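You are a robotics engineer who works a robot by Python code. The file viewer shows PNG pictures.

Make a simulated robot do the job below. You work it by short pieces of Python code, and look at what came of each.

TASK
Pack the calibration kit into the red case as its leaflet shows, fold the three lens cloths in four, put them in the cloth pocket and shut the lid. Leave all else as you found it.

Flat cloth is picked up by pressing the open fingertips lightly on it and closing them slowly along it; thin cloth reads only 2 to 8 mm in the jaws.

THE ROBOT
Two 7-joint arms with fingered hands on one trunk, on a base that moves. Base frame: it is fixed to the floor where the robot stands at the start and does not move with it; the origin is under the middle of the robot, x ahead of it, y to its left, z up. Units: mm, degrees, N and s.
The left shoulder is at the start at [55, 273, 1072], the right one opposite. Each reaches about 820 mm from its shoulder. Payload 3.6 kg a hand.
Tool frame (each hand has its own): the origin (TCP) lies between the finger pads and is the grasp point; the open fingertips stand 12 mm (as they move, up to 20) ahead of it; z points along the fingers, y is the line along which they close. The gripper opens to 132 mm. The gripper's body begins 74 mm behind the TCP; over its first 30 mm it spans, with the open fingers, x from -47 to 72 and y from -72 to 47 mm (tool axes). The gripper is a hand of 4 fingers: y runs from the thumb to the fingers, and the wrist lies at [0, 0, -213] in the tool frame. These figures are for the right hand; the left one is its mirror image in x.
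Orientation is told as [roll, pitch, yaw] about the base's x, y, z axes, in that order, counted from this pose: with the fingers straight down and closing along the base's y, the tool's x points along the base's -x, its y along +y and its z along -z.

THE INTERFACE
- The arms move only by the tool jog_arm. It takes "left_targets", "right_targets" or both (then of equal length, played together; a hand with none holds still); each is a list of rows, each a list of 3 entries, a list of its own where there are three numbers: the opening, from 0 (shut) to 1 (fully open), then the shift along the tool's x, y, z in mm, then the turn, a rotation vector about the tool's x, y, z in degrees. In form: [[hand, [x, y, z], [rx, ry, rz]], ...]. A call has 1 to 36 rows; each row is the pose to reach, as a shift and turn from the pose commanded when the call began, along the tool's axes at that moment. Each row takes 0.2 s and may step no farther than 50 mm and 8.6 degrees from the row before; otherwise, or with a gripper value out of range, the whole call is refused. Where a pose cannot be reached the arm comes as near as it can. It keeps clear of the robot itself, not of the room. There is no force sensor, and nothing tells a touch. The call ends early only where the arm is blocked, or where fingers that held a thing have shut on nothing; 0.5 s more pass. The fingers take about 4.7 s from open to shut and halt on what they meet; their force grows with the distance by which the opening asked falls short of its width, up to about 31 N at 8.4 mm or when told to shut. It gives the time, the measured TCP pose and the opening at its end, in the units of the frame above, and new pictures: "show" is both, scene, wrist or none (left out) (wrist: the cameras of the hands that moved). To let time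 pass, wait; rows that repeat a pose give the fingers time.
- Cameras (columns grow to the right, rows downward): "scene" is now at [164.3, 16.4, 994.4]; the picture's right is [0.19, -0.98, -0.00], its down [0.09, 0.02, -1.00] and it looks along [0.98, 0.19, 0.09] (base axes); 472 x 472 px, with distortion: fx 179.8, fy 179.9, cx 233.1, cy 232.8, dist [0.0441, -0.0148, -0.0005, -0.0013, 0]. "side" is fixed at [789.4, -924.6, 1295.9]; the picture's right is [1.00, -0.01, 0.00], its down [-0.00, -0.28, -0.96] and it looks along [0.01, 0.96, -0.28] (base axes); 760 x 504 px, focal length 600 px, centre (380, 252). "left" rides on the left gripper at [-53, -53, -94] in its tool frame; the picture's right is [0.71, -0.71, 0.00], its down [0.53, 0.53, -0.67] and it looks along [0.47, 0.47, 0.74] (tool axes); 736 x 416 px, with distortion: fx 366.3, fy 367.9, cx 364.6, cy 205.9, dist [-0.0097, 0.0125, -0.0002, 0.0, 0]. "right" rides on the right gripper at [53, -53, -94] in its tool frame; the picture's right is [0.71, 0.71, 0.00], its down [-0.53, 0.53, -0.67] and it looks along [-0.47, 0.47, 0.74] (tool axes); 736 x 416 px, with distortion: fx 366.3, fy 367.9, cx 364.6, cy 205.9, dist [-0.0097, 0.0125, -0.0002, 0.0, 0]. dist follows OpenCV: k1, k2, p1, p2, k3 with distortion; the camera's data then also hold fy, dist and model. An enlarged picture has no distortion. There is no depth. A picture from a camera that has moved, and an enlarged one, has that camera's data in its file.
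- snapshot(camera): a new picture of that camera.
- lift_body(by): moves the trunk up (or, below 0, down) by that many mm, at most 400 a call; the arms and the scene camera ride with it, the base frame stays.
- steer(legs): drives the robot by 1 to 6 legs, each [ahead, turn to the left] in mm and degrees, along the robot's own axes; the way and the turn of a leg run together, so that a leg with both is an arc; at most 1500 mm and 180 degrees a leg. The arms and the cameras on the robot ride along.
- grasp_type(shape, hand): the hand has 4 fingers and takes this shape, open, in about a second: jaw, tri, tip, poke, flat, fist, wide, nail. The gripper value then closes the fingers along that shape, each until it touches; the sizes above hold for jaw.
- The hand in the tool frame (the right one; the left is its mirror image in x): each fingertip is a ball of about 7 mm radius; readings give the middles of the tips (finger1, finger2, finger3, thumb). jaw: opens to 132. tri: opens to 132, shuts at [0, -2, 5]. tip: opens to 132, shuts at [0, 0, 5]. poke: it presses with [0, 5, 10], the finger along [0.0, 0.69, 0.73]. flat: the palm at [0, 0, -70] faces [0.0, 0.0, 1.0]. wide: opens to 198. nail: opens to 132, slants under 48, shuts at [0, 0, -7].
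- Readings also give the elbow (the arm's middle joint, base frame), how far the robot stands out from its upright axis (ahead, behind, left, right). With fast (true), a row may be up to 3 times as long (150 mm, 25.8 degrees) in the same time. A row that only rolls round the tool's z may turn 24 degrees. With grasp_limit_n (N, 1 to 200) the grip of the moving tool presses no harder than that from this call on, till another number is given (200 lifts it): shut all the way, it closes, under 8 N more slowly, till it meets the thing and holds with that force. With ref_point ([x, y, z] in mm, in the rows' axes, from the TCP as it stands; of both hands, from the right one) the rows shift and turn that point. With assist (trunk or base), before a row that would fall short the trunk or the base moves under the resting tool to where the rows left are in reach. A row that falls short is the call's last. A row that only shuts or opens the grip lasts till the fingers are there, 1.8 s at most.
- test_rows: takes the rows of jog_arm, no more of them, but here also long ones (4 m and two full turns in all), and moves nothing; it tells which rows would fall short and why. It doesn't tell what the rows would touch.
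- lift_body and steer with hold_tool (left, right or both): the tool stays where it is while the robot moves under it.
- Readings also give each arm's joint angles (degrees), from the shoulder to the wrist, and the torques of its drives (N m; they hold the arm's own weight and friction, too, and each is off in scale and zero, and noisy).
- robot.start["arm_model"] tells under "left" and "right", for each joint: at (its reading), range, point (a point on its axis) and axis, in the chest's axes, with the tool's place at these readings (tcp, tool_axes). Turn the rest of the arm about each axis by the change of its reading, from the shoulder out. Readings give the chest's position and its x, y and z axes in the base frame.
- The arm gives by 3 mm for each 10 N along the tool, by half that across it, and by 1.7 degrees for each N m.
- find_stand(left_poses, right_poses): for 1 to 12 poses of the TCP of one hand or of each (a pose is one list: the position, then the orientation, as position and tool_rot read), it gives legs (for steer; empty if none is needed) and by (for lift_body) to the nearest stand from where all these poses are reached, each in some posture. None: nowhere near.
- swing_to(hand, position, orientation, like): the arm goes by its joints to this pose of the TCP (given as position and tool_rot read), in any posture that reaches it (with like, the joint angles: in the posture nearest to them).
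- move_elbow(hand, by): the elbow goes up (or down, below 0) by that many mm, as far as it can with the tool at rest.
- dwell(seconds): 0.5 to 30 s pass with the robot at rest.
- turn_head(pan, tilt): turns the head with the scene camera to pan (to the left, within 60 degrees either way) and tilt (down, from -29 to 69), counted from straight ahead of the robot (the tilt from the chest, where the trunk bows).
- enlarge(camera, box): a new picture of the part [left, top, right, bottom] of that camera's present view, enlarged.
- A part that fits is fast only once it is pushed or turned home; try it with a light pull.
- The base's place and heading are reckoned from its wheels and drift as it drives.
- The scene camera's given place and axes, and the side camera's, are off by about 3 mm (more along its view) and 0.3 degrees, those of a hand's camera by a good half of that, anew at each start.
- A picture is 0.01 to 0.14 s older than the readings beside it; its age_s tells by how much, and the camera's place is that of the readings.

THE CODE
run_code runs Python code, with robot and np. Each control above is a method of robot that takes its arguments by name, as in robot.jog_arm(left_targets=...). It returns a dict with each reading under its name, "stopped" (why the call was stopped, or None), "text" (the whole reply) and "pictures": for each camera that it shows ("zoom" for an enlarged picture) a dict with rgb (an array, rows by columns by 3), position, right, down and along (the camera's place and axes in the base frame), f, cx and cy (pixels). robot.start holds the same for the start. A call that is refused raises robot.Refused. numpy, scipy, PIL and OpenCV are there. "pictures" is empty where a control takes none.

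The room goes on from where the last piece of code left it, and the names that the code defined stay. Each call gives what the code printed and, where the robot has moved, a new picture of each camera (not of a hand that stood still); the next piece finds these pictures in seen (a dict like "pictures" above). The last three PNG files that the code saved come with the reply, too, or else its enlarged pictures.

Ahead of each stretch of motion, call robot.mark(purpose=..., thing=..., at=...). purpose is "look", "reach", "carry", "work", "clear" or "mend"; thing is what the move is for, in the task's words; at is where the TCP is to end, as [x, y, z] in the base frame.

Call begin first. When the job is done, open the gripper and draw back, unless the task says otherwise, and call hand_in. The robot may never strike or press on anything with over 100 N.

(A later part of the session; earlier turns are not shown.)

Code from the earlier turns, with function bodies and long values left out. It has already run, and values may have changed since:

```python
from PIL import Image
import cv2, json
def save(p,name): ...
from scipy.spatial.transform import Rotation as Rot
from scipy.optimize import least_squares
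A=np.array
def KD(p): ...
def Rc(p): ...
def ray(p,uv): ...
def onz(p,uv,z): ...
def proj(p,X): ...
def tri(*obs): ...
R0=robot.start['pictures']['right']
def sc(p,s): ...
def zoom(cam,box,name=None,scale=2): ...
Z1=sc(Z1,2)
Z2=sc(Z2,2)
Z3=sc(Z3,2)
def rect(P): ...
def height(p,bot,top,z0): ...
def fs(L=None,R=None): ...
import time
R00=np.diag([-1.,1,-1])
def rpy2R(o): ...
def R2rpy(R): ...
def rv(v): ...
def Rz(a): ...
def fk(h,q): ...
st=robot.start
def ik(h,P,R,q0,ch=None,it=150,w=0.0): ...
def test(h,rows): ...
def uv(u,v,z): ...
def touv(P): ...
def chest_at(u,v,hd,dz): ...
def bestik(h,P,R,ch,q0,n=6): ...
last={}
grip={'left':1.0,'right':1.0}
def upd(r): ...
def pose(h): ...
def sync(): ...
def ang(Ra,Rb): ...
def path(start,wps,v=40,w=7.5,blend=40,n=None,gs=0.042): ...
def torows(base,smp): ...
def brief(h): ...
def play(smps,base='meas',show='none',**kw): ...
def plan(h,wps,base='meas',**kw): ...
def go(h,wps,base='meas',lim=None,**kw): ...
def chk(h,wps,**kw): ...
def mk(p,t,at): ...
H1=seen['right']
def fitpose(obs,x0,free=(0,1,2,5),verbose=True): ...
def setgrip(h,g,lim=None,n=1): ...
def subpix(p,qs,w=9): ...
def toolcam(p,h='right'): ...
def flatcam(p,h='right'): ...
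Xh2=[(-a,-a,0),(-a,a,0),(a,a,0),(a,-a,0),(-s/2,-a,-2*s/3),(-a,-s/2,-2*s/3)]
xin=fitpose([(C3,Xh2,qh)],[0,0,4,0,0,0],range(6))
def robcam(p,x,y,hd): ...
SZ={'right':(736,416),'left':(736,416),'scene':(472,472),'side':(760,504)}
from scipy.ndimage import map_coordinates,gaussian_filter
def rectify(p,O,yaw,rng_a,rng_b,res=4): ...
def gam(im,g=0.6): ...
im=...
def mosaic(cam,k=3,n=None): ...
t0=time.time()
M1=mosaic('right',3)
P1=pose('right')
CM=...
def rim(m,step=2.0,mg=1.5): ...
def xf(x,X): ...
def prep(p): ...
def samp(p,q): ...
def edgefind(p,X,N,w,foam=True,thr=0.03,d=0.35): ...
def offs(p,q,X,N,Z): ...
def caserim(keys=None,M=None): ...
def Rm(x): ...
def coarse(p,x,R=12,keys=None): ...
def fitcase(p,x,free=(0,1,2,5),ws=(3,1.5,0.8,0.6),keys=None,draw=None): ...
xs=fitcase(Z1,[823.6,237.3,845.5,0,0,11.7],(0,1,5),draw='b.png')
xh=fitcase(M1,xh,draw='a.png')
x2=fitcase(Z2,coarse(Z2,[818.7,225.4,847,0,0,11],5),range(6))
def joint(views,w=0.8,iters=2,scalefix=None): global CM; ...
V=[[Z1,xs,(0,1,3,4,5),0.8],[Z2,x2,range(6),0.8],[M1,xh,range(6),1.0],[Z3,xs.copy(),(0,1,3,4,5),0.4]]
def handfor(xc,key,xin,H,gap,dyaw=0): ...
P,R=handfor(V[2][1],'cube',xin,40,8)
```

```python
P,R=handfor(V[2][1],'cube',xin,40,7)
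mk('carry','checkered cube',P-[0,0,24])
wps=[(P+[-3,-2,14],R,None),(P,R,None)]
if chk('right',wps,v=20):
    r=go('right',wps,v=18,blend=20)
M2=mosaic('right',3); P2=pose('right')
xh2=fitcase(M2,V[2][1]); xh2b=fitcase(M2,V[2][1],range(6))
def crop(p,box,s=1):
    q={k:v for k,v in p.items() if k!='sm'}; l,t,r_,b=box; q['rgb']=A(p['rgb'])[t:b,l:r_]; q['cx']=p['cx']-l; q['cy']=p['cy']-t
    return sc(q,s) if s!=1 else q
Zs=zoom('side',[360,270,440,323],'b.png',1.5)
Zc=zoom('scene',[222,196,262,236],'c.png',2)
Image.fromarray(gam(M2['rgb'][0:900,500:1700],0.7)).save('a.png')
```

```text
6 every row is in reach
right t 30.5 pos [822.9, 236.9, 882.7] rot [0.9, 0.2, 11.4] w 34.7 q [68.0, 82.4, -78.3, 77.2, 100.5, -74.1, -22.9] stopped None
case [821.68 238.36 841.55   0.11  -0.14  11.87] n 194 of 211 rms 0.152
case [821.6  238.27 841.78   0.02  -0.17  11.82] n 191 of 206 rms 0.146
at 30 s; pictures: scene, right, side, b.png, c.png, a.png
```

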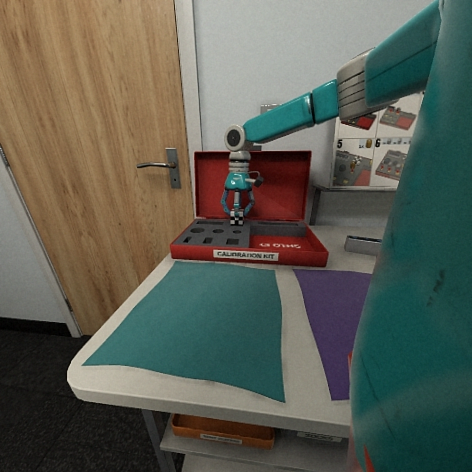

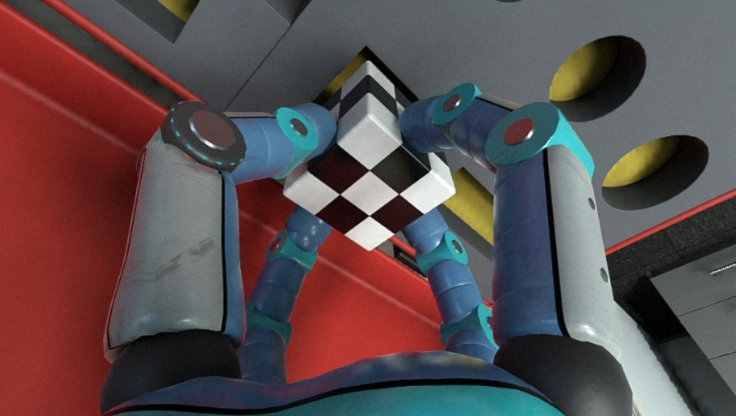

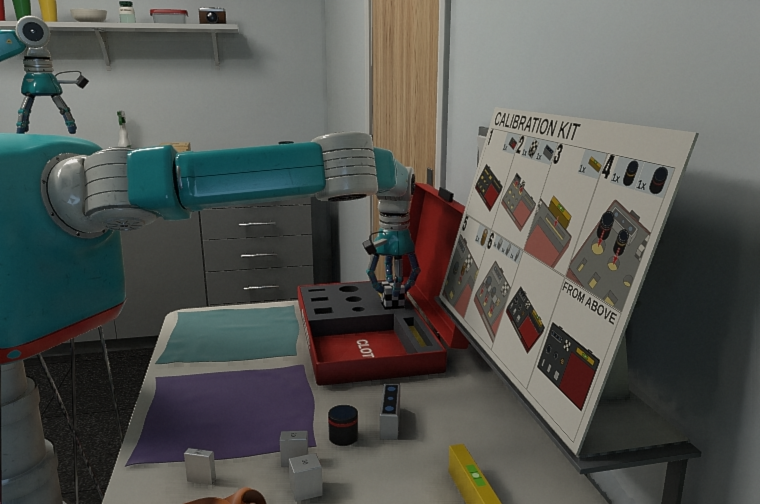

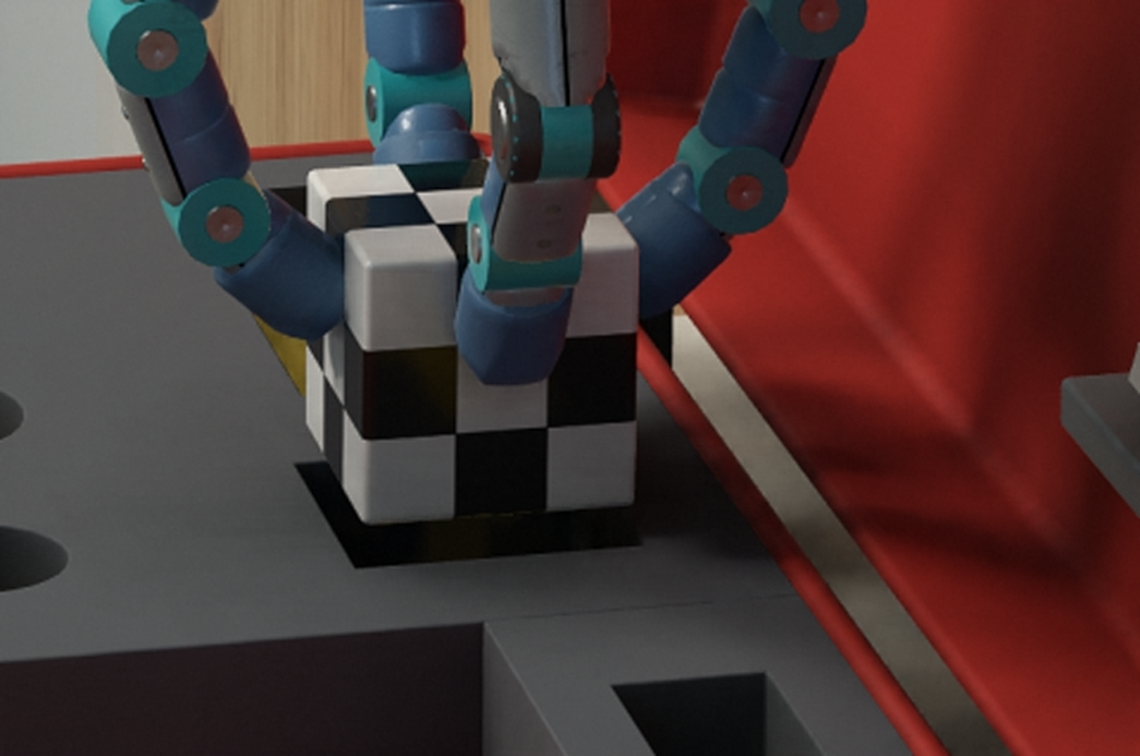

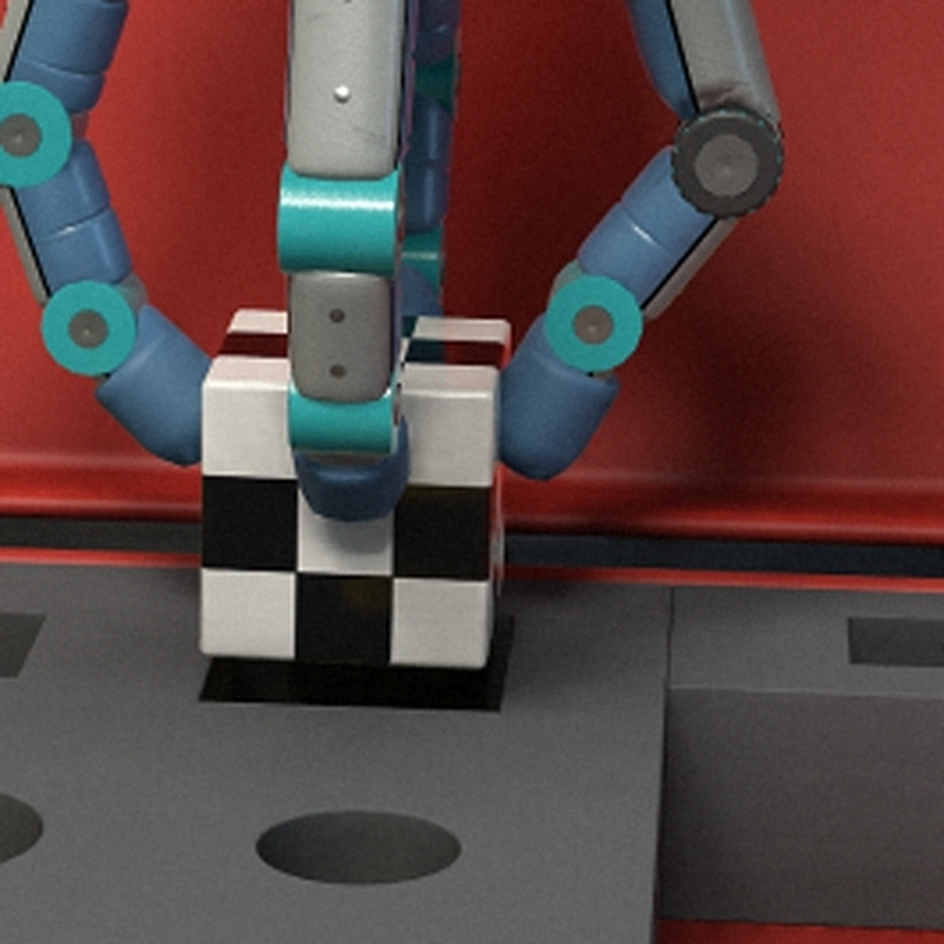

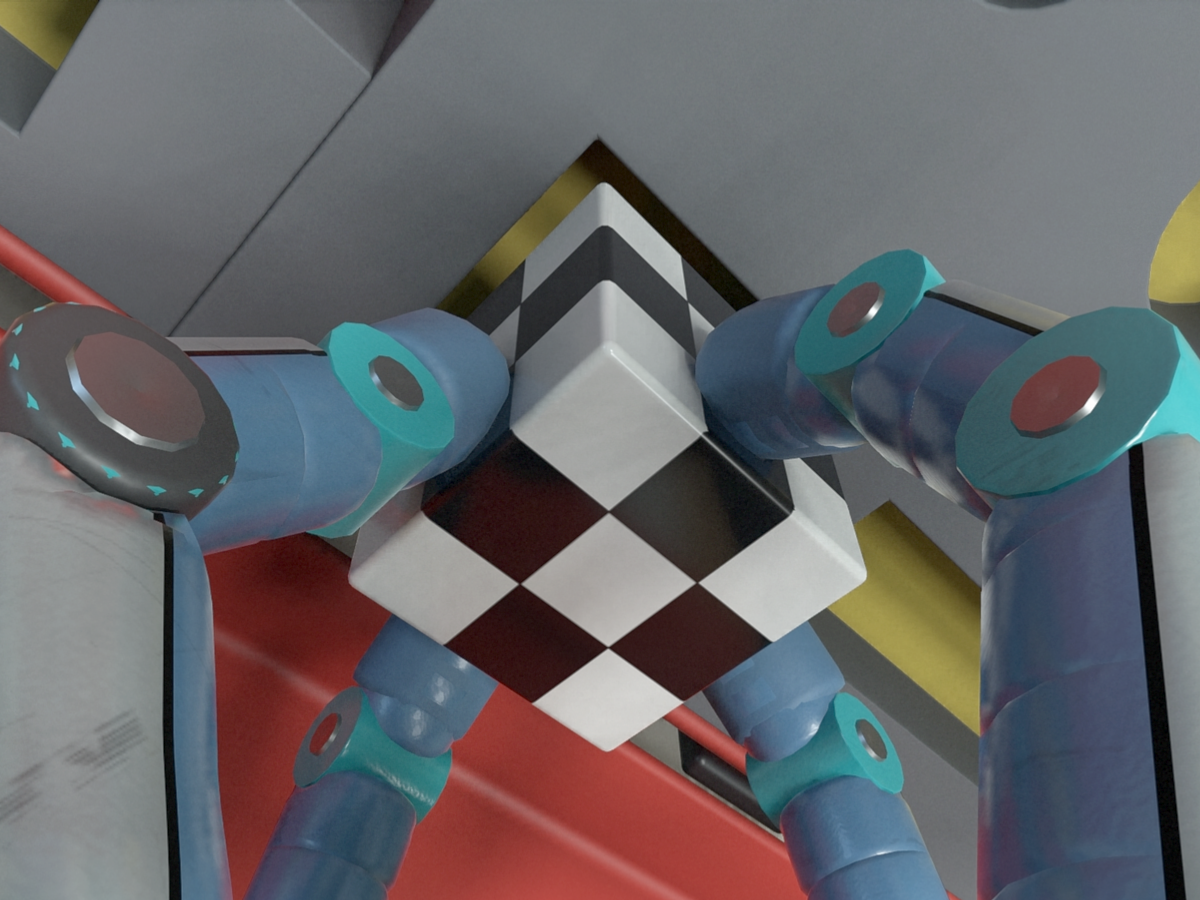

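```python
qh=subpix(M2,A([(609,511),(697,583),(609,649),(520,584),(689,303),(522,302)])+[500,0])
xin=fitpose([(flatcam(M2),Xh2,qh)],xin,range(6))
def where(xc,key,xin,H,h='right'):
    P,R=pose(h); Rf=R@R00; top=P+Rf@xin[:3]; Ro=Rf@Rm(xin); bot=top-Ro[:,2]*H; Rcs=Rm(xc)
    f=lambda X:Rcs.T@(X-xc[:3])-[CM[key][0],CM[key][1],0]
    print('bottom',f(bot),'top',f(top),'rot',Rot.from_matrix(Rcs.T@Ro).as_euler('xyz',degrees=True))
where(xh2,'cube',xin,40);where(xh2b,'cube',xin,40)
xsS=fitcase(Zs,V[0][1],(0,1),ws=(1.5,0.8)); xsC=fitpose([(Zc,[(-21,21,0),(-21,-21,0),(-21+21*2,-21,0),(CM['cloth'][0]+CM['cloth'][2]/2,CM['cloth'][1]+CM['cloth'][3]/2,0)],[(198,700),(501,711),(515,618),(668,687)])],xh2,(0,1,2))
def rel(p,x):
    q=dict(p); R=Rm(x); q['position']=R.T@(A(p['position'])-x[:3])
    for k in('right','down','along'): q[k]=R.T@A(p[k])
    return q
a=40/6
y=fitpose([(rel(Zc,xsC),[(-20,a,-80/3),(-20,-a,-80/3),(-20,a,-40/3),(-20,-a,-40/3)][:2],subpix(Zc,[(297,572),(392,577)])),(rel(Zs,xsS),[(-a,-20,-80/3),(a,-20,-80/3)],subpix(Zs,[(456,433),(548,427)]))],[0,0,46,0,0,0],(0,1,2))
```

```text
fit [-0.8   2.37  4.98 -0.57 -0.3   0.34] rms px 0.2
bottom [0.22 0.87 6.17] top [ 0.24  0.71 46.17] rot [ 0.23  0.03 -0.13]
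bottom [0.32 0.93 5.94] top [ 0.36  0.71 45.94] rot [ 0.31  0.06 -0.08]
case [823.67 237.1  845.5    0.29  -0.15  11.54] n 187 of 194 rms 0.135
fit [822.8  237.15 840.94   0.11  -0.14  11.87] rms px 1.5
fit [ 0.7   0.82 45.3   0.    0.    0.  ] rms px 0.7
at 30 s; pictures: none, as the robot has not moved
```

```python
def depth(p,x,ab,q):
    X=xf(x,[[ab[0],ab[1],0]])[0]; o,v=ray(p,q); t=np.dot(X[:2]-o[:2],v[:2])/np.dot(v[:2],v[:2]); return (X[2]-(o+v*t)[2]).round(1)
def cor(k,sa,sb): m=CM[k]; return (m[0]+sa*m[2]/2,m[1]+sb*m[3]/2)
print('cube',depth(Z2,V[1][1],cor('cube',1,1),(650,622)),'b30',depth(Z2,V[1][1],cor('b30',1,1),(823,446)),'b20',depth(Z2,V[1][1],cor('b20',1,1),(966,499)),'cam',depth(Z1,V[0][1],cor('cam',1,1),(1110,242)),'level',depth(Z1,V[0][1],cor('level',1,1),(1445,655)),'cloth',depth(Z1,V[0][1],cor('cloth',1,1),(1214,703)))
xc=xh2.copy()
P,R=handfor(xc,'cube',xin,40,2.5); P3,_=handfor(xc,'cube',xin,40,-4)
r=go('right',[(P,R,None),(P3,None,None)],n=6,blend=0); where(xc,'cube',xin,40)
```

```text
cube 18.5 b30 18.8 b20 18.8 cam 18.9 level 18.6 cloth 35.5
right t 31.9 pos [823.1, 235.9, 873.0] rot [0.4, 0.2, 11.5] w 34.7 q [67.2, 81.7, -78.6, 76.8, 100.0, -73.4, -22.8] stopped None
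bottom [ 0.18 -0.48 -3.55] top [ 0.2  -0.29 36.45] rot [-0.27  0.03 -0.03]
at 32 s; pictures: scene, right, side
```

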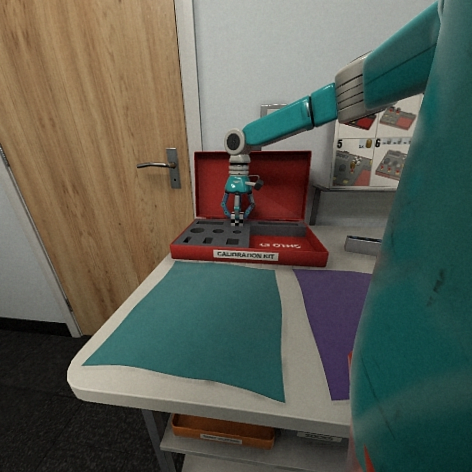

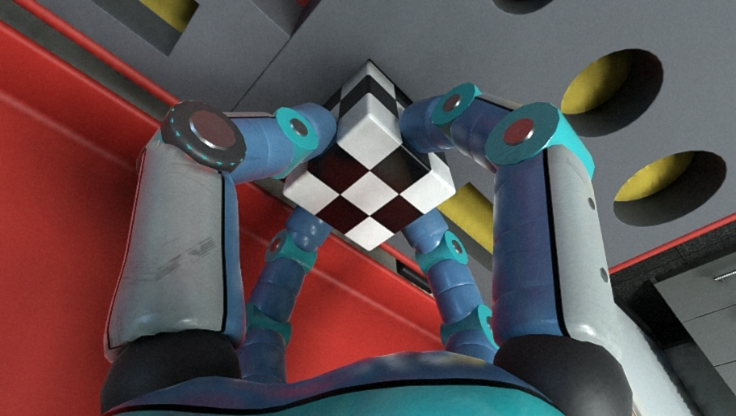

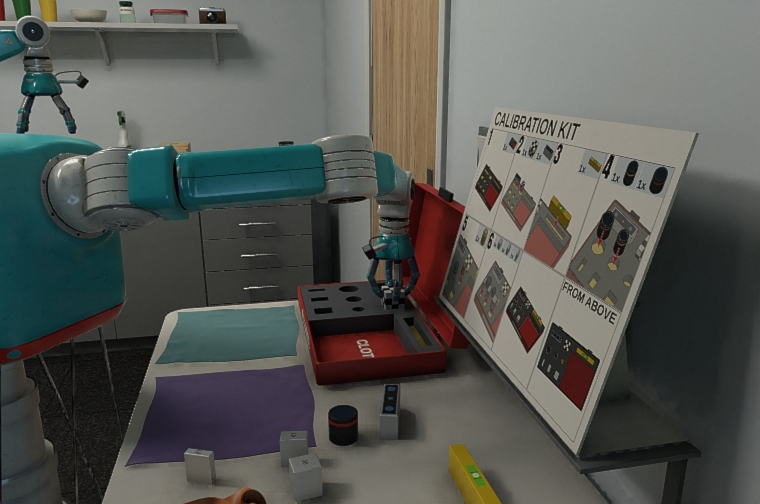

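```python
P,R=handfor(xc,'cube',xin,40,-18.5)
r=go('right',[(P,R,None)],n=4,blend=0); where(xc,'cube',xin,40)
if not last['stopped'] and abs(pose('right')[0][2]-P[2])<1.5:
    mk('clear','checkered cube',[765,140,925])
    setgrip('right',0.40)
    r=go('right',[(P+[0,0,40],None,None),([765,140,925],[0,0,-15],0.6)],v=35,blend=40)
    r=upd(robot.grasp_type(shape='tip',hand='right')); grip['right']=1.0; brief('right'); print(last['right_fingertips'])
```

```text
right t 33.2 pos [822.3, 236.7, 858.3] rot [0.8, 0.2, 12.0] w 34.7 q [65.6, 80.8, -78.6, 76.4, 99.7, -71.4, -23.4] stopped None
bottom [ -0.49   0.68 -18.24] top [-0.47  0.59 21.76] rot [0.13 0.03 0.47]
right t 34.4 pos [822.2, 236.3, 857.8] rot [0.8, 0.2, 12.0] w 51.5 q [65.5, 80.9, -78.6, 76.4, 99.7, -71.4, -23.4] stopped None
[[33.2, -0.1, 5.0], [-0.2, 33.5, 5.0], [-33.1, -0.2, 4.9], [-0.6, -33.2, 5.1]]
right t 36.2 pos [764.8, 140.7, 925.2] rot [0.2, -0.1, -15.3] w 78.4 q [65.3, 103.5, -75.7, 108.2, 100.9, -72.6, 14.5] stopped None
right t 37.1 pos [765.0, 140.8, 925.0] rot [0.1, -0.1, -15.1] w 131.6 q [65.3, 103.4, -75.7, 108.1, 101.0, -72.7, 14.3] stopped None
[[91.5, 0.1, -4.7], [0.2, 72.1, 6.6], [-93.5, 0.2, -7.7], [-0.1, -71.4, 6.4]]
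at 37 s; pictures: scene, right, side
```

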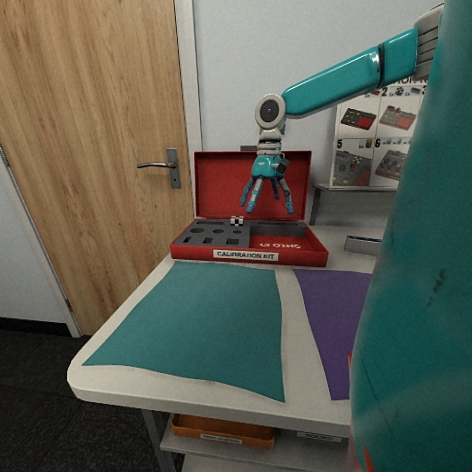

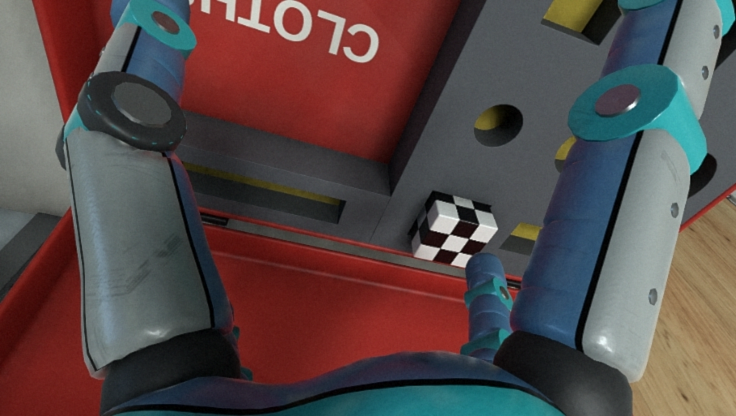

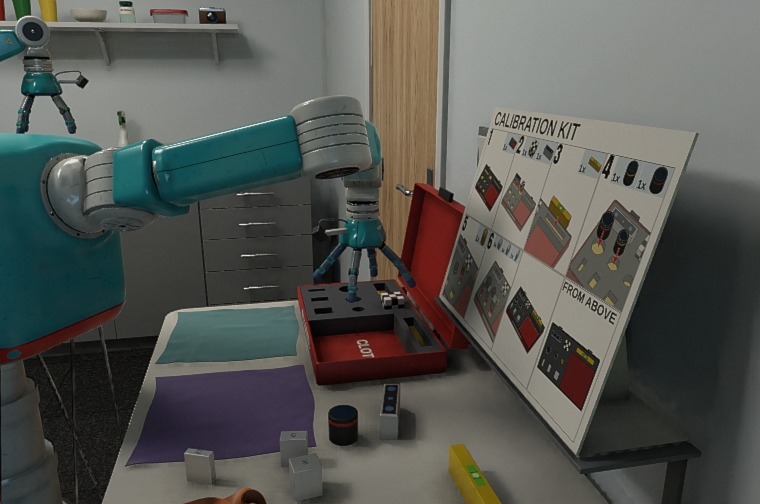

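```python
def RR(yaw,roll=0,pitch=0,spin=0): return Rz(yaw)@rv([roll,0,0])@rv([0,pitch,0])@Rz(spin)@R00
R=RR(-4,-8,0,-90); print(R2rpy(R))
wps=[([790,-50,920],RR(-4,-4,0,-55),0.62),([806,-132,893],R,0.42)]
if chk('right',wps,v=30)and chk('right',wps+[([808,-138,836],R,None)],v=30):
    mk('reach','camera bar',[808,-138,838])
    r=go('right',wps,v=32,blend=80,gs=0.05); print(last['right_fingertips'])
    M=mosaic('right',2); save(M,'a.png')
```

```text
[  0.  -8. -94.]
14 every row is in reach
16 every row is in reach
right t 40.2 pos [805.2, -132.7, 893.4] rot [-0.2, -8.1, -94.1] w 50.7 q [54.6, 134.1, -98.6, 113.9, 106.7, -55.2, 58.5] stopped None
[[95.2, -0.6, -8.0], [0.7, 27.0, 4.1], [-92.3, 0.1, -6.1], [-1.1, -30.0, 3.7]]
at 40 s; pictures: scene, right, side, a.png
```

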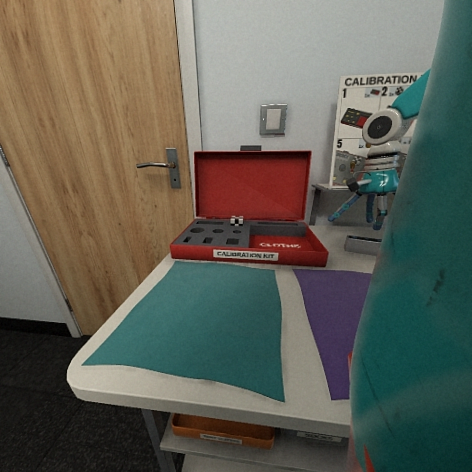

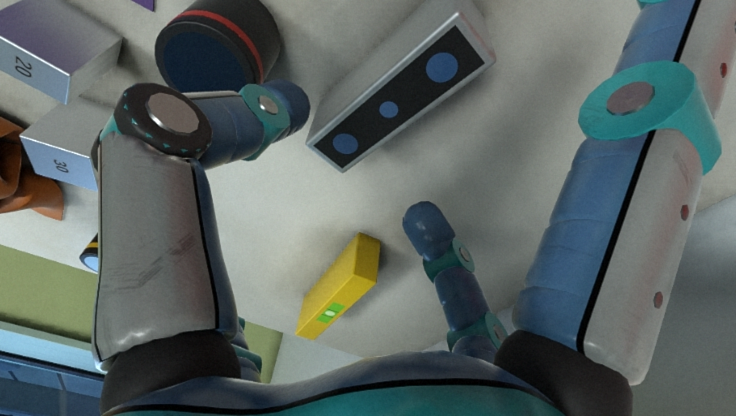

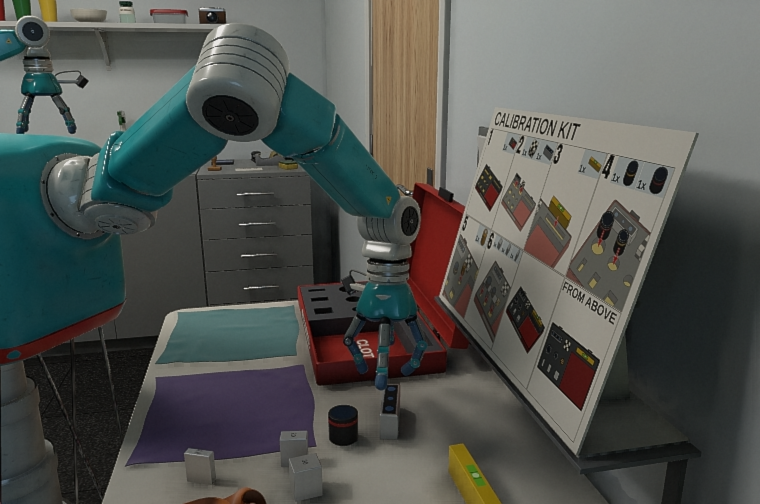

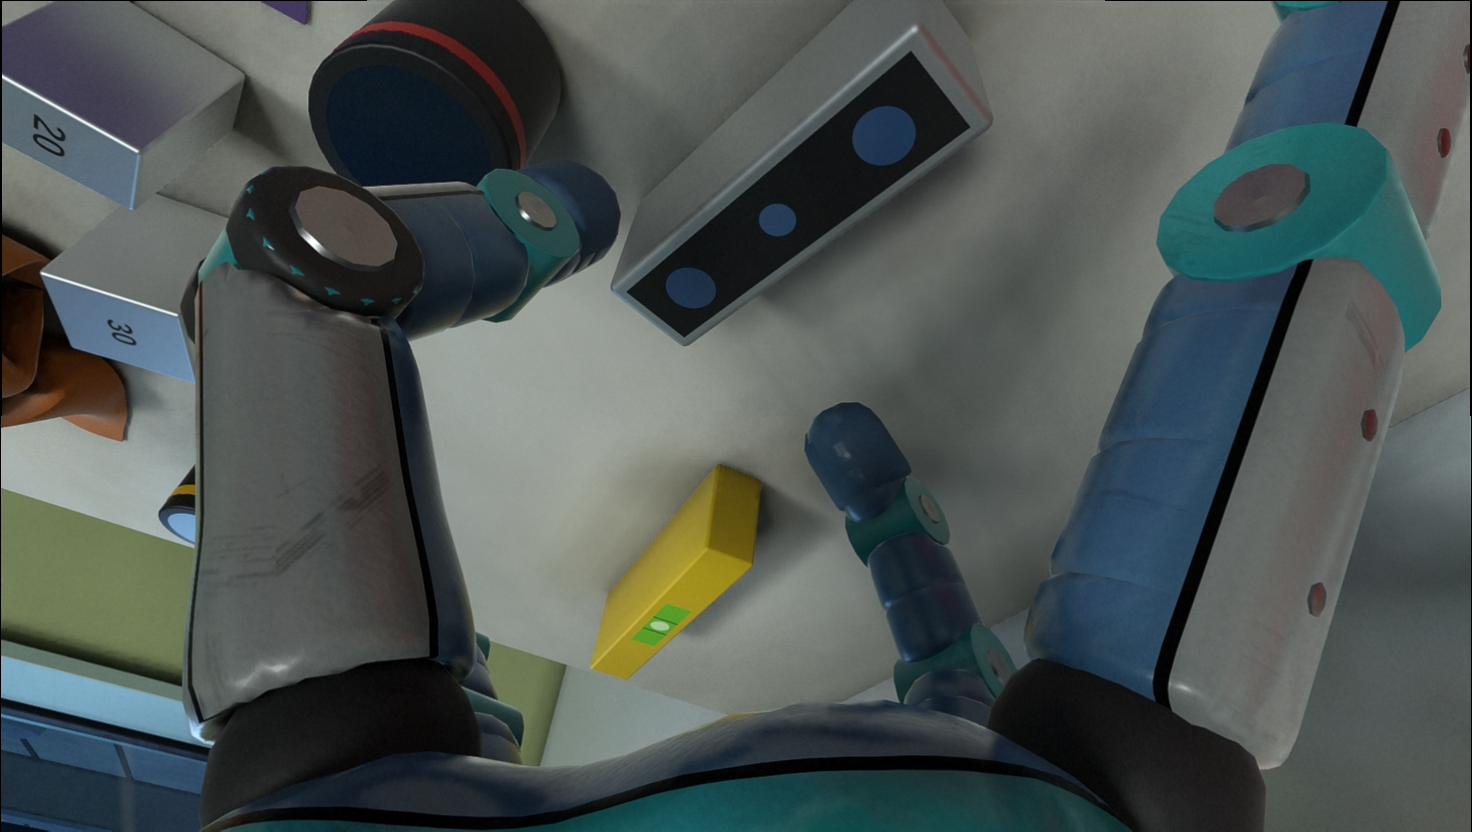

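```python
Mb0=M
qb=A([(912,50),(970,127),(685,338),(626,291)],float)
for z in (839.6,840.6,841.6): print(z,rect([onz(M,q,z) for q in qb]),rect([onz(M,q,z) for q in [(917,24),(993,124),(685,347),(610,288)]]),[onz(M,q,z) for q in [(884,135),(777,220),(691,288)]])
print(height(M,(642,203),(612,287),802.6))
print('level',rect([onz(M,q,841) for q in [(708,546),(752,566),(627,679),(590,668)]]),height(M,(720,465),(708,546),802.6))
```

```text
839.6 (array([ 812.8, -132.7,  839.6]), array([19.3, 83.4, 19.9, 83.5]), array([ -4.9, -93.7, 175.3,  85.9])) (array([ 812.3, -132.1,  839.6]), array([24.8, 89.3, 25.3, 89. ]), array([ -4. , -93.9, 175.3,  85.8])) [array([ 814.62, -104.17,  839.6 ]), array([ 812.75, -132.93,  839.6 ]), array([ 810.85, -161.26,  839.6 ])]
840.6 (array([ 812.4, -132.2,  840.6]), array([19.2, 82.9, 19.8, 82.9]), array([ -4.9, -93.7, 175.3,  85.9])) (array([ 811.9, -131.6,  840.6]), array([24.6, 88.6, 25.1, 88.4]), array([ -4. , -93.9, 175.3,  85.8])) [array([ 814.21, -103.87,  840.6 ]), array([ 812.35, -132.42,  840.6 ]), array([ 810.46, -160.55,  840.6 ])]
841.6 (array([ 812. , -131.7,  841.6]), array([19.1, 82.3, 19.6, 82.3]), array([ -4.9, -93.7, 175.3,  85.9])) (array([ 811.6, -131.1,  841.6]), array([24.4, 88. , 24.9, 87.7]), array([ -4. , -93.9, 175.3,  85.8])) [array([ 813.8 , -103.57,  841.6 ]), array([ 811.96, -131.91,  841.6 ]), array([ 810.08, -159.84,  841.6 ])]
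(array([ 796.89, -174.04,  802.6 ]), np.float64(37.95645579014047))
level (array([ 911.2, -308.8,  841. ]), array([ 19.3, 129.9,  19.2, 132.4]), array([   6.1,  -76.2, -166.6,  103.8])) (array([ 887.29, -247.76,  802.6 ]), np.float64(37.08612356177639))
at 40 s; pictures: none, as the robot has not moved
```

```python
G=A([813,-132.4,835]); R=RR(-3.9,-8,0,-90)
r=go('right',[(G+[0,0,28],R,0.38),(G,None,0.33)],v=18,blend=20); print(last['right_fingertips'])
Mb1=zoom('right',[220,40,560,300],'a.png',2)
```

```text
right t 41.9 pos [812.2, -132.7, 835.2] rot [-0.2, -8.2, -94.0] w 40.6 q [51.8, 125.5, -104.7, 109.9, 104.6, -45.3, 60.5] stopped None
[[95.2, -0.6, -8.0], [0.3, 22.1, 3.2], [-94.4, 0.1, -8.7], [0.0, -25.0, 4.3]]
at 42 s; pictures: scene, right, side, a.png
```

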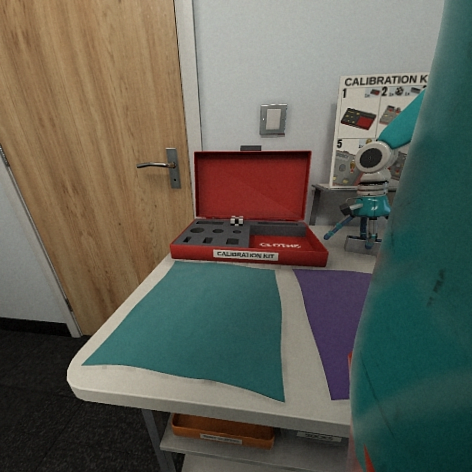

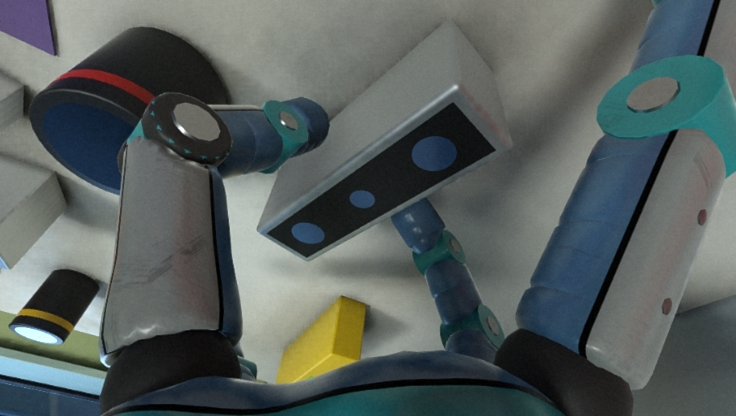

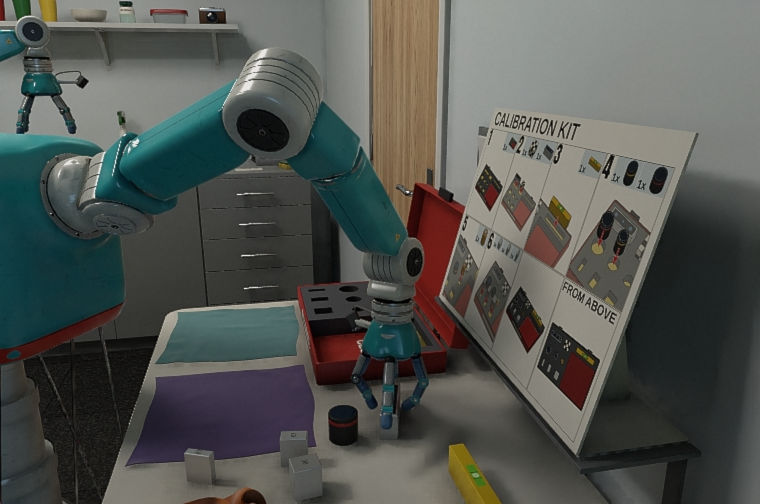

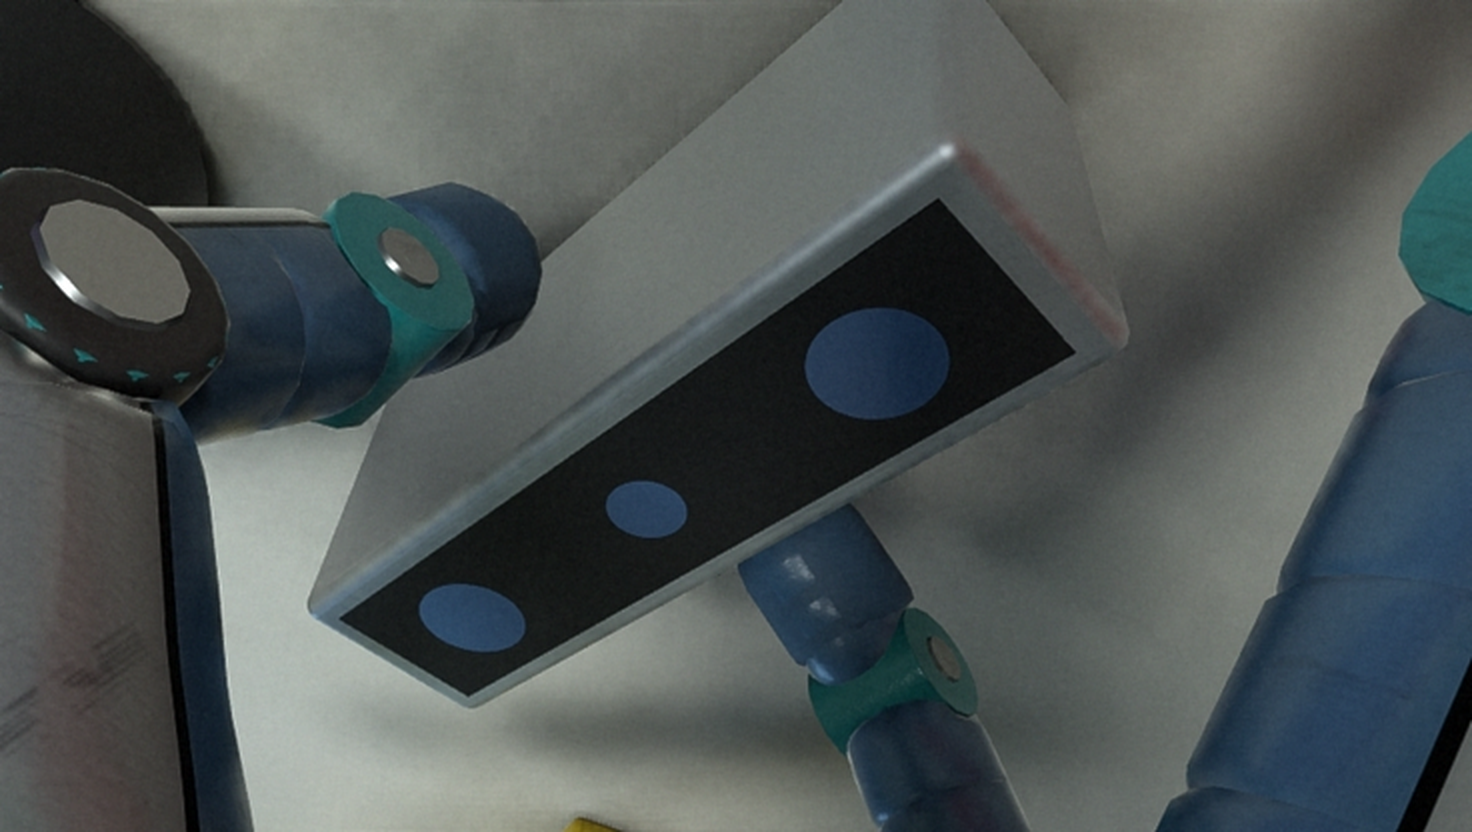

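```python
qb1=A([(939,198),(1076,352),(469,695),(340,619)],float)
T4=[tri((Mb0,a),(Mb1,b)) for a,b in zip(qb,qb1)]; print(T4, rect([t[0] for t in T4]))
def fitflat(p,m,x,free=range(6),ws=(1.0,0.5,0.4),d=0.2,thr=0.03,extra=None,v=True,step=1.0):
    X,N=rim(m,step); x=A(x,float); free=list(free)
    for w in ws:
        q,ok,_=edgefind(p,xf(x,X),N@Rm(x).T,w,foam=False,d=d,thr=thr)
        def res(f):
            y=x.copy(); y[free]=f; r_=offs(p,q[ok],xf(y,X[ok]),N[ok]@Rm(y).T,Rm(y)[:,2])
            return r_ if extra is None else np.r_[r_,extra(y)]
        s=least_squares(res,x[free],loss='cauchy',f_scale=0.1); x[free]=s.x
    if v: print('flat',x,'n',ok.sum(),'of',len(X),'med',np.median(np.abs(s.fun)).round(3))
    return x
for pm in ([0,0,20,84],[0,0,19.5,83.7]):
    for c in (Mb0,Mb1): fitflat(c,pm,[812.8,-132.7,839.6,0,0,-4])
setgrip('right',0,18)
mk('carry','camera bar',[803,330,860])
Pc=xf(xc,[[CM['cam'][0],CM['cam'][1],0]])[0]; print(Pc)
wps=[(G+[-3,0,60],None,None),([785,60,930],RR(4,-8,0,-90),None),(Pc+[-12,-14,72],RR(11.9,-8,0,-90),None)]
if chk('right',wps,v=35):
    r=go('right',wps,v=35,blend=70); print(last['right_fingertips'])
    M3=mosaic('right',3); save(sc(M3,2/3),'a.png')
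```

```text
[(array([805.1, -89.7, 842. ]), [np.float64(0.0), np.float64(0.0)]), (array([824.2, -91.3, 841.9]), [np.float64(0.1), np.float64(0.1)]), (array([ 819.1, -174. ,  841.1]), [np.float64(0.1), np.float64(0.1)]), (array([ 799.5, -171.7,  841.8]), [np.float64(0.2), np.float64(0.2)])] (array([ 812. , -131.7,  841.7]), array([19.2, 82.9, 19.7, 82.2]), array([ -4.8, -93.5, 173.3,  86.1]))
flat [ 813.62 -133.61  837.52   -0.93    1.86   -4.4 ] n 208 of 208 med 0.017
flat [ 814.35 -133.79  837.96    0.11   -0.64   -3.95] n 188 of 208 med 0.002
flat [ 813.03 -133.07  838.91   -0.19    0.05   -4.06] n 208 of 208 med 0.004
flat [ 813.12 -132.93  839.88    0.17   -0.84   -3.9 ] n 188 of 208 med 0.002
right t 43.6 pos [812.2, -132.7, 835.1] rot [-0.2, -8.1, -94.0] w 21.6 q [51.8, 125.5, -104.7, 109.9, 104.6, -45.2, 60.5] stopped None
[[88.2, -0.3, -3.9], [0.3, 15.6, 5.3], [-87.7, 0.1, -3.4], [0.4, -16.5, 5.0]]
[802.36 330.61 841.73]
17 every row is in reach
right t 47.5 pos [789.6, 316.2, 914.0] rot [0.0, -8.2, -78.2] w 21.6 q [76.3, 63.2, -74.6, 58.1, 92.6, -92.1, 69.0] stopped None
[[74.9, -0.1, 4.8], [0.3, 15.6, 5.3], [-74.0, 0.3, 4.1], [0.4, -16.5, 5.0]]
at 48 s; pictures: scene, right, side, a.png
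```

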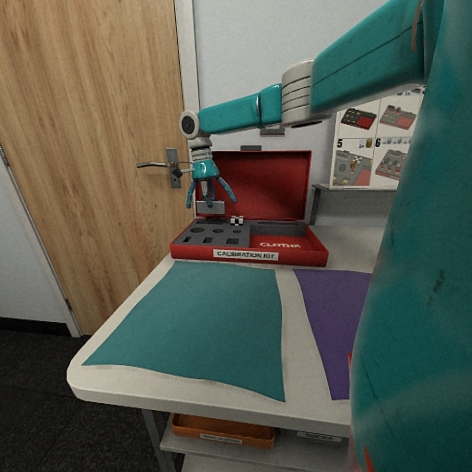

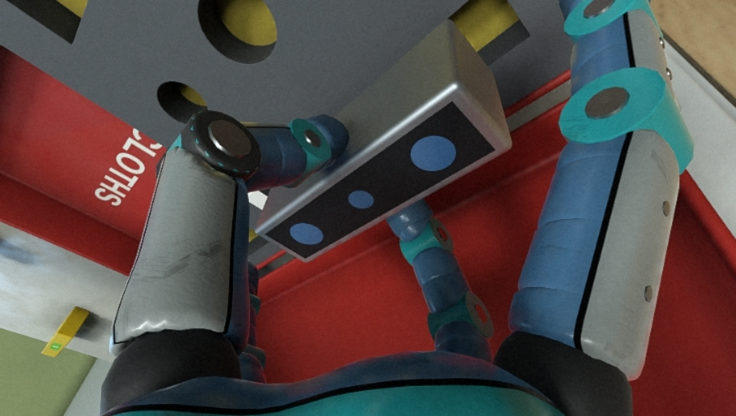

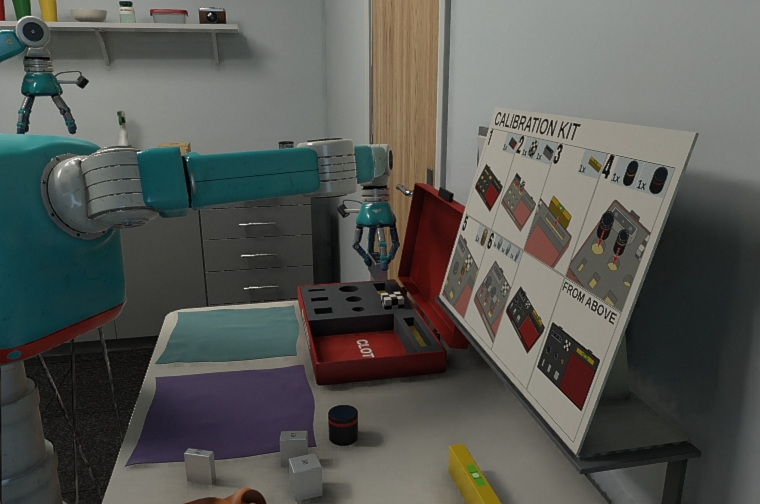

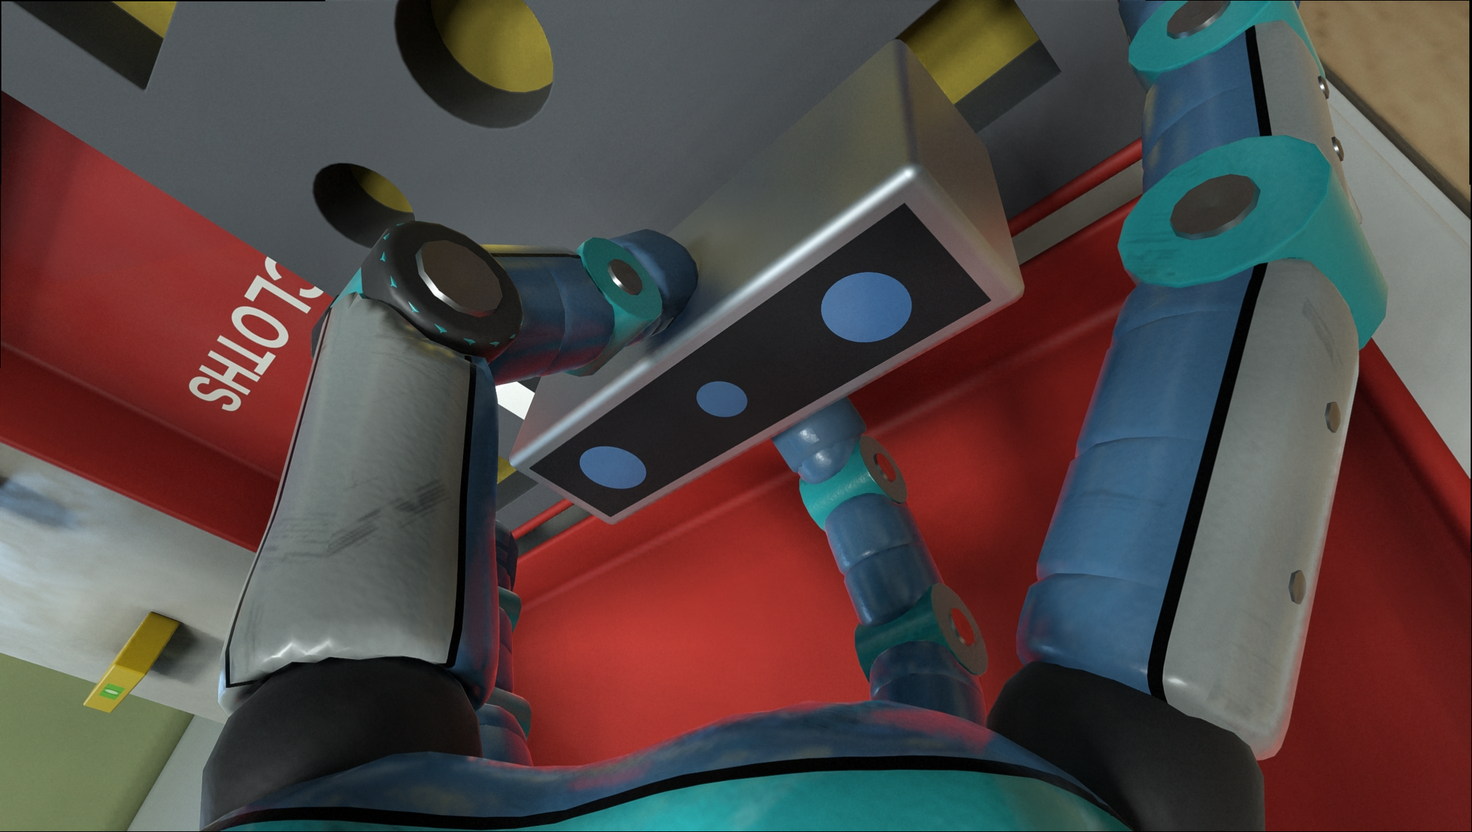

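```python
def camin(p,ps):
    P,R=ps; return (R.T@(A(p['position'])-P)),np.degrees(Rot.from_matrix(R.T@Rc(p)).as_rotvec())
print(camin(M1,P1),camin(M2,P2),camin(M3,pose('right')),camin(R0,(A(st['right_position']),rpy2R(st['right_tool_rot']))),camin(H1,(A([845.9,-420.6,902.0]),rpy2R([0,-0.1,42.2]))),sep='\n')
x3=fitcase(M3,coarse(M3,xc,5)); x3b=fitcase(M3,x3,range(6))
P,R=pose('right')
x0=fitpose([(sc(M3,2/3),[(-9.75,41.8,0),(9.75,41.8,0),(9.75,-41.8,0),(-9.75,-41.8,0)],[(904,203),(991,300),(610,517),(529,469)])],[*(P+[0,0,5]),0,0,12],range(6))
for pm in ([0,0,19.5,83.7],[0,0,19.3,82.8]):
    xb=fitflat(M3,pm,x0); print('in tool',R.T@(xb[:3]-P), R.T@(xf(xb,[[0,0,-11]])[0]-P))
    for c in (Mb0,Mb1): fitflat(c,pm,[812.8,-132.7,839.6,0,0,-4],ws=(2,1,.5,.4))
```

```text
(array([ 53.08, -51.83, -94.53]), array([-39.63, -16.49,  43.  ]))
(array([ 52.91, -51.88, -94.34]), array([-39.64, -16.46,  42.94]))
(array([ 54.6 , -53.12, -94.25]), array([-39.73, -16.49,  42.92]))
(array([ 53.33, -51.82, -94.26]), array([-39.65, -16.48,  42.96]))
(array([ 52.16, -52.04, -94.29]), array([-39.67, -16.42,  42.96]))
case [821.49 238.97 840.07   0.11  -0.14  12.02] n 240 of 247 rms 0.173
case [821.42 238.88 840.24   0.21  -0.27  12.06] n 230 of 253 rms 0.148
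fit [789.79 316.53 919.69  -0.35  -0.34  11.8 ] rms px 0.27
flat [789.73 316.58 919.79  -0.13  -0.58  11.88] n 208 of 208 med 0.002
in tool [-0.48  0.21 -5.78] [1.06 0.32 5.11]
flat [ 813.   -133.04  839.01   -0.1     0.13   -4.03] n 208 of 208 med 0.011
flat [ 812.82 -132.81  840.35   -0.02   -0.33   -4.03] n 208 of 208 med 0.005
flat [789.01 317.18 920.67  -0.12  -0.52  11.89] n 204 of 204 med 0.003
in tool [ 0.12 -0.38 -6.75] [ 1.66 -0.28  4.14]
flat [ 812.5  -132.35  840.25   -0.38    0.02   -4.13] n 204 of 204 med 0.009
flat [ 812.29 -132.03  841.24   -0.01   -0.26   -4.01] n 204 of 204 med 0.004
at 48 s; pictures: none, as the robot has not moved
```

```python
def inhand(xw,h='right'):
    P,R=pose(h); Rf=R@R00; return np.r_[Rf.T@(xw[:3]-P),Rot.from_matrix(Rf.T@Rm(xw)).as_euler('xyz',degrees=True)]
def world(xin,h='right'):
    P,R=pose(h); Rf=R@R00; return np.r_[P+Rf@xin[:3],Rot.from_matrix(Rf@Rm(xin)).as_euler('xyz',degrees=True)]
PMb=[0,0,19.3,82.7]
xb=fitflat(M3,PMb,x0); xin=inhand(xb); xc=x3.copy(); xc[3:5]=[0.1,-0.2]
P,R=handfor(xc,'cam',xin,38,4.5); print(P,R2rpy(R))
wps=[(P+[-1,-1,12],R,None),(P,R,None)]
if chk('right',wps,v=15):
    r=go('right',wps,v=12,blend=12); print(last['right_fingertips'])
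    M4=mosaic('right',3); x4=fitcase(M4,xc); xb=fitflat(M4,PMb,world(xin)); xin=inhand(xb); where(x4,'cam',xin,38)
    save(sc(M4,2/3),'a.png')
    Zs=zoom('side',[350,260,420,306],'b.png',1.5); Zc=zoom('scene',[190,192,246,248],'c.png',2)
```

```text
flat [788.98 317.23 920.7   -0.19  -0.48  11.85] n 204 of 204 med 0.002
[802.38 330.05 876.03] [ -0.29  -7.91 -77.99]
5 every row is in reach
right t 49.1 pos [803.3, 330.5, 875.9] rot [0.0, -7.8, -78.1] w 21.6 q [74.1, 56.8, -74.6, 46.5, 91.2, -88.6, 63.0] stopped None
[[74.9, -0.1, 4.8], [0.3, 15.6, 5.3], [-74.0, 0.3, 4.1], [0.4, -16.5, 5.0]]
case [821.13 238.95 840.64   0.1   -0.2   11.92] n 191 of 194 rms 0.146
flat [802.77 331.54 882.96   0.2   -0.49  11.83] n 204 of 204 med 0.002
bottom [1.43 0.27 4.15] top [ 1.24  0.2  42.15] rot [ 0.1  -0.29 -0.09]
at 49 s; pictures: scene, right, side, a.png, b.png, c.png
```

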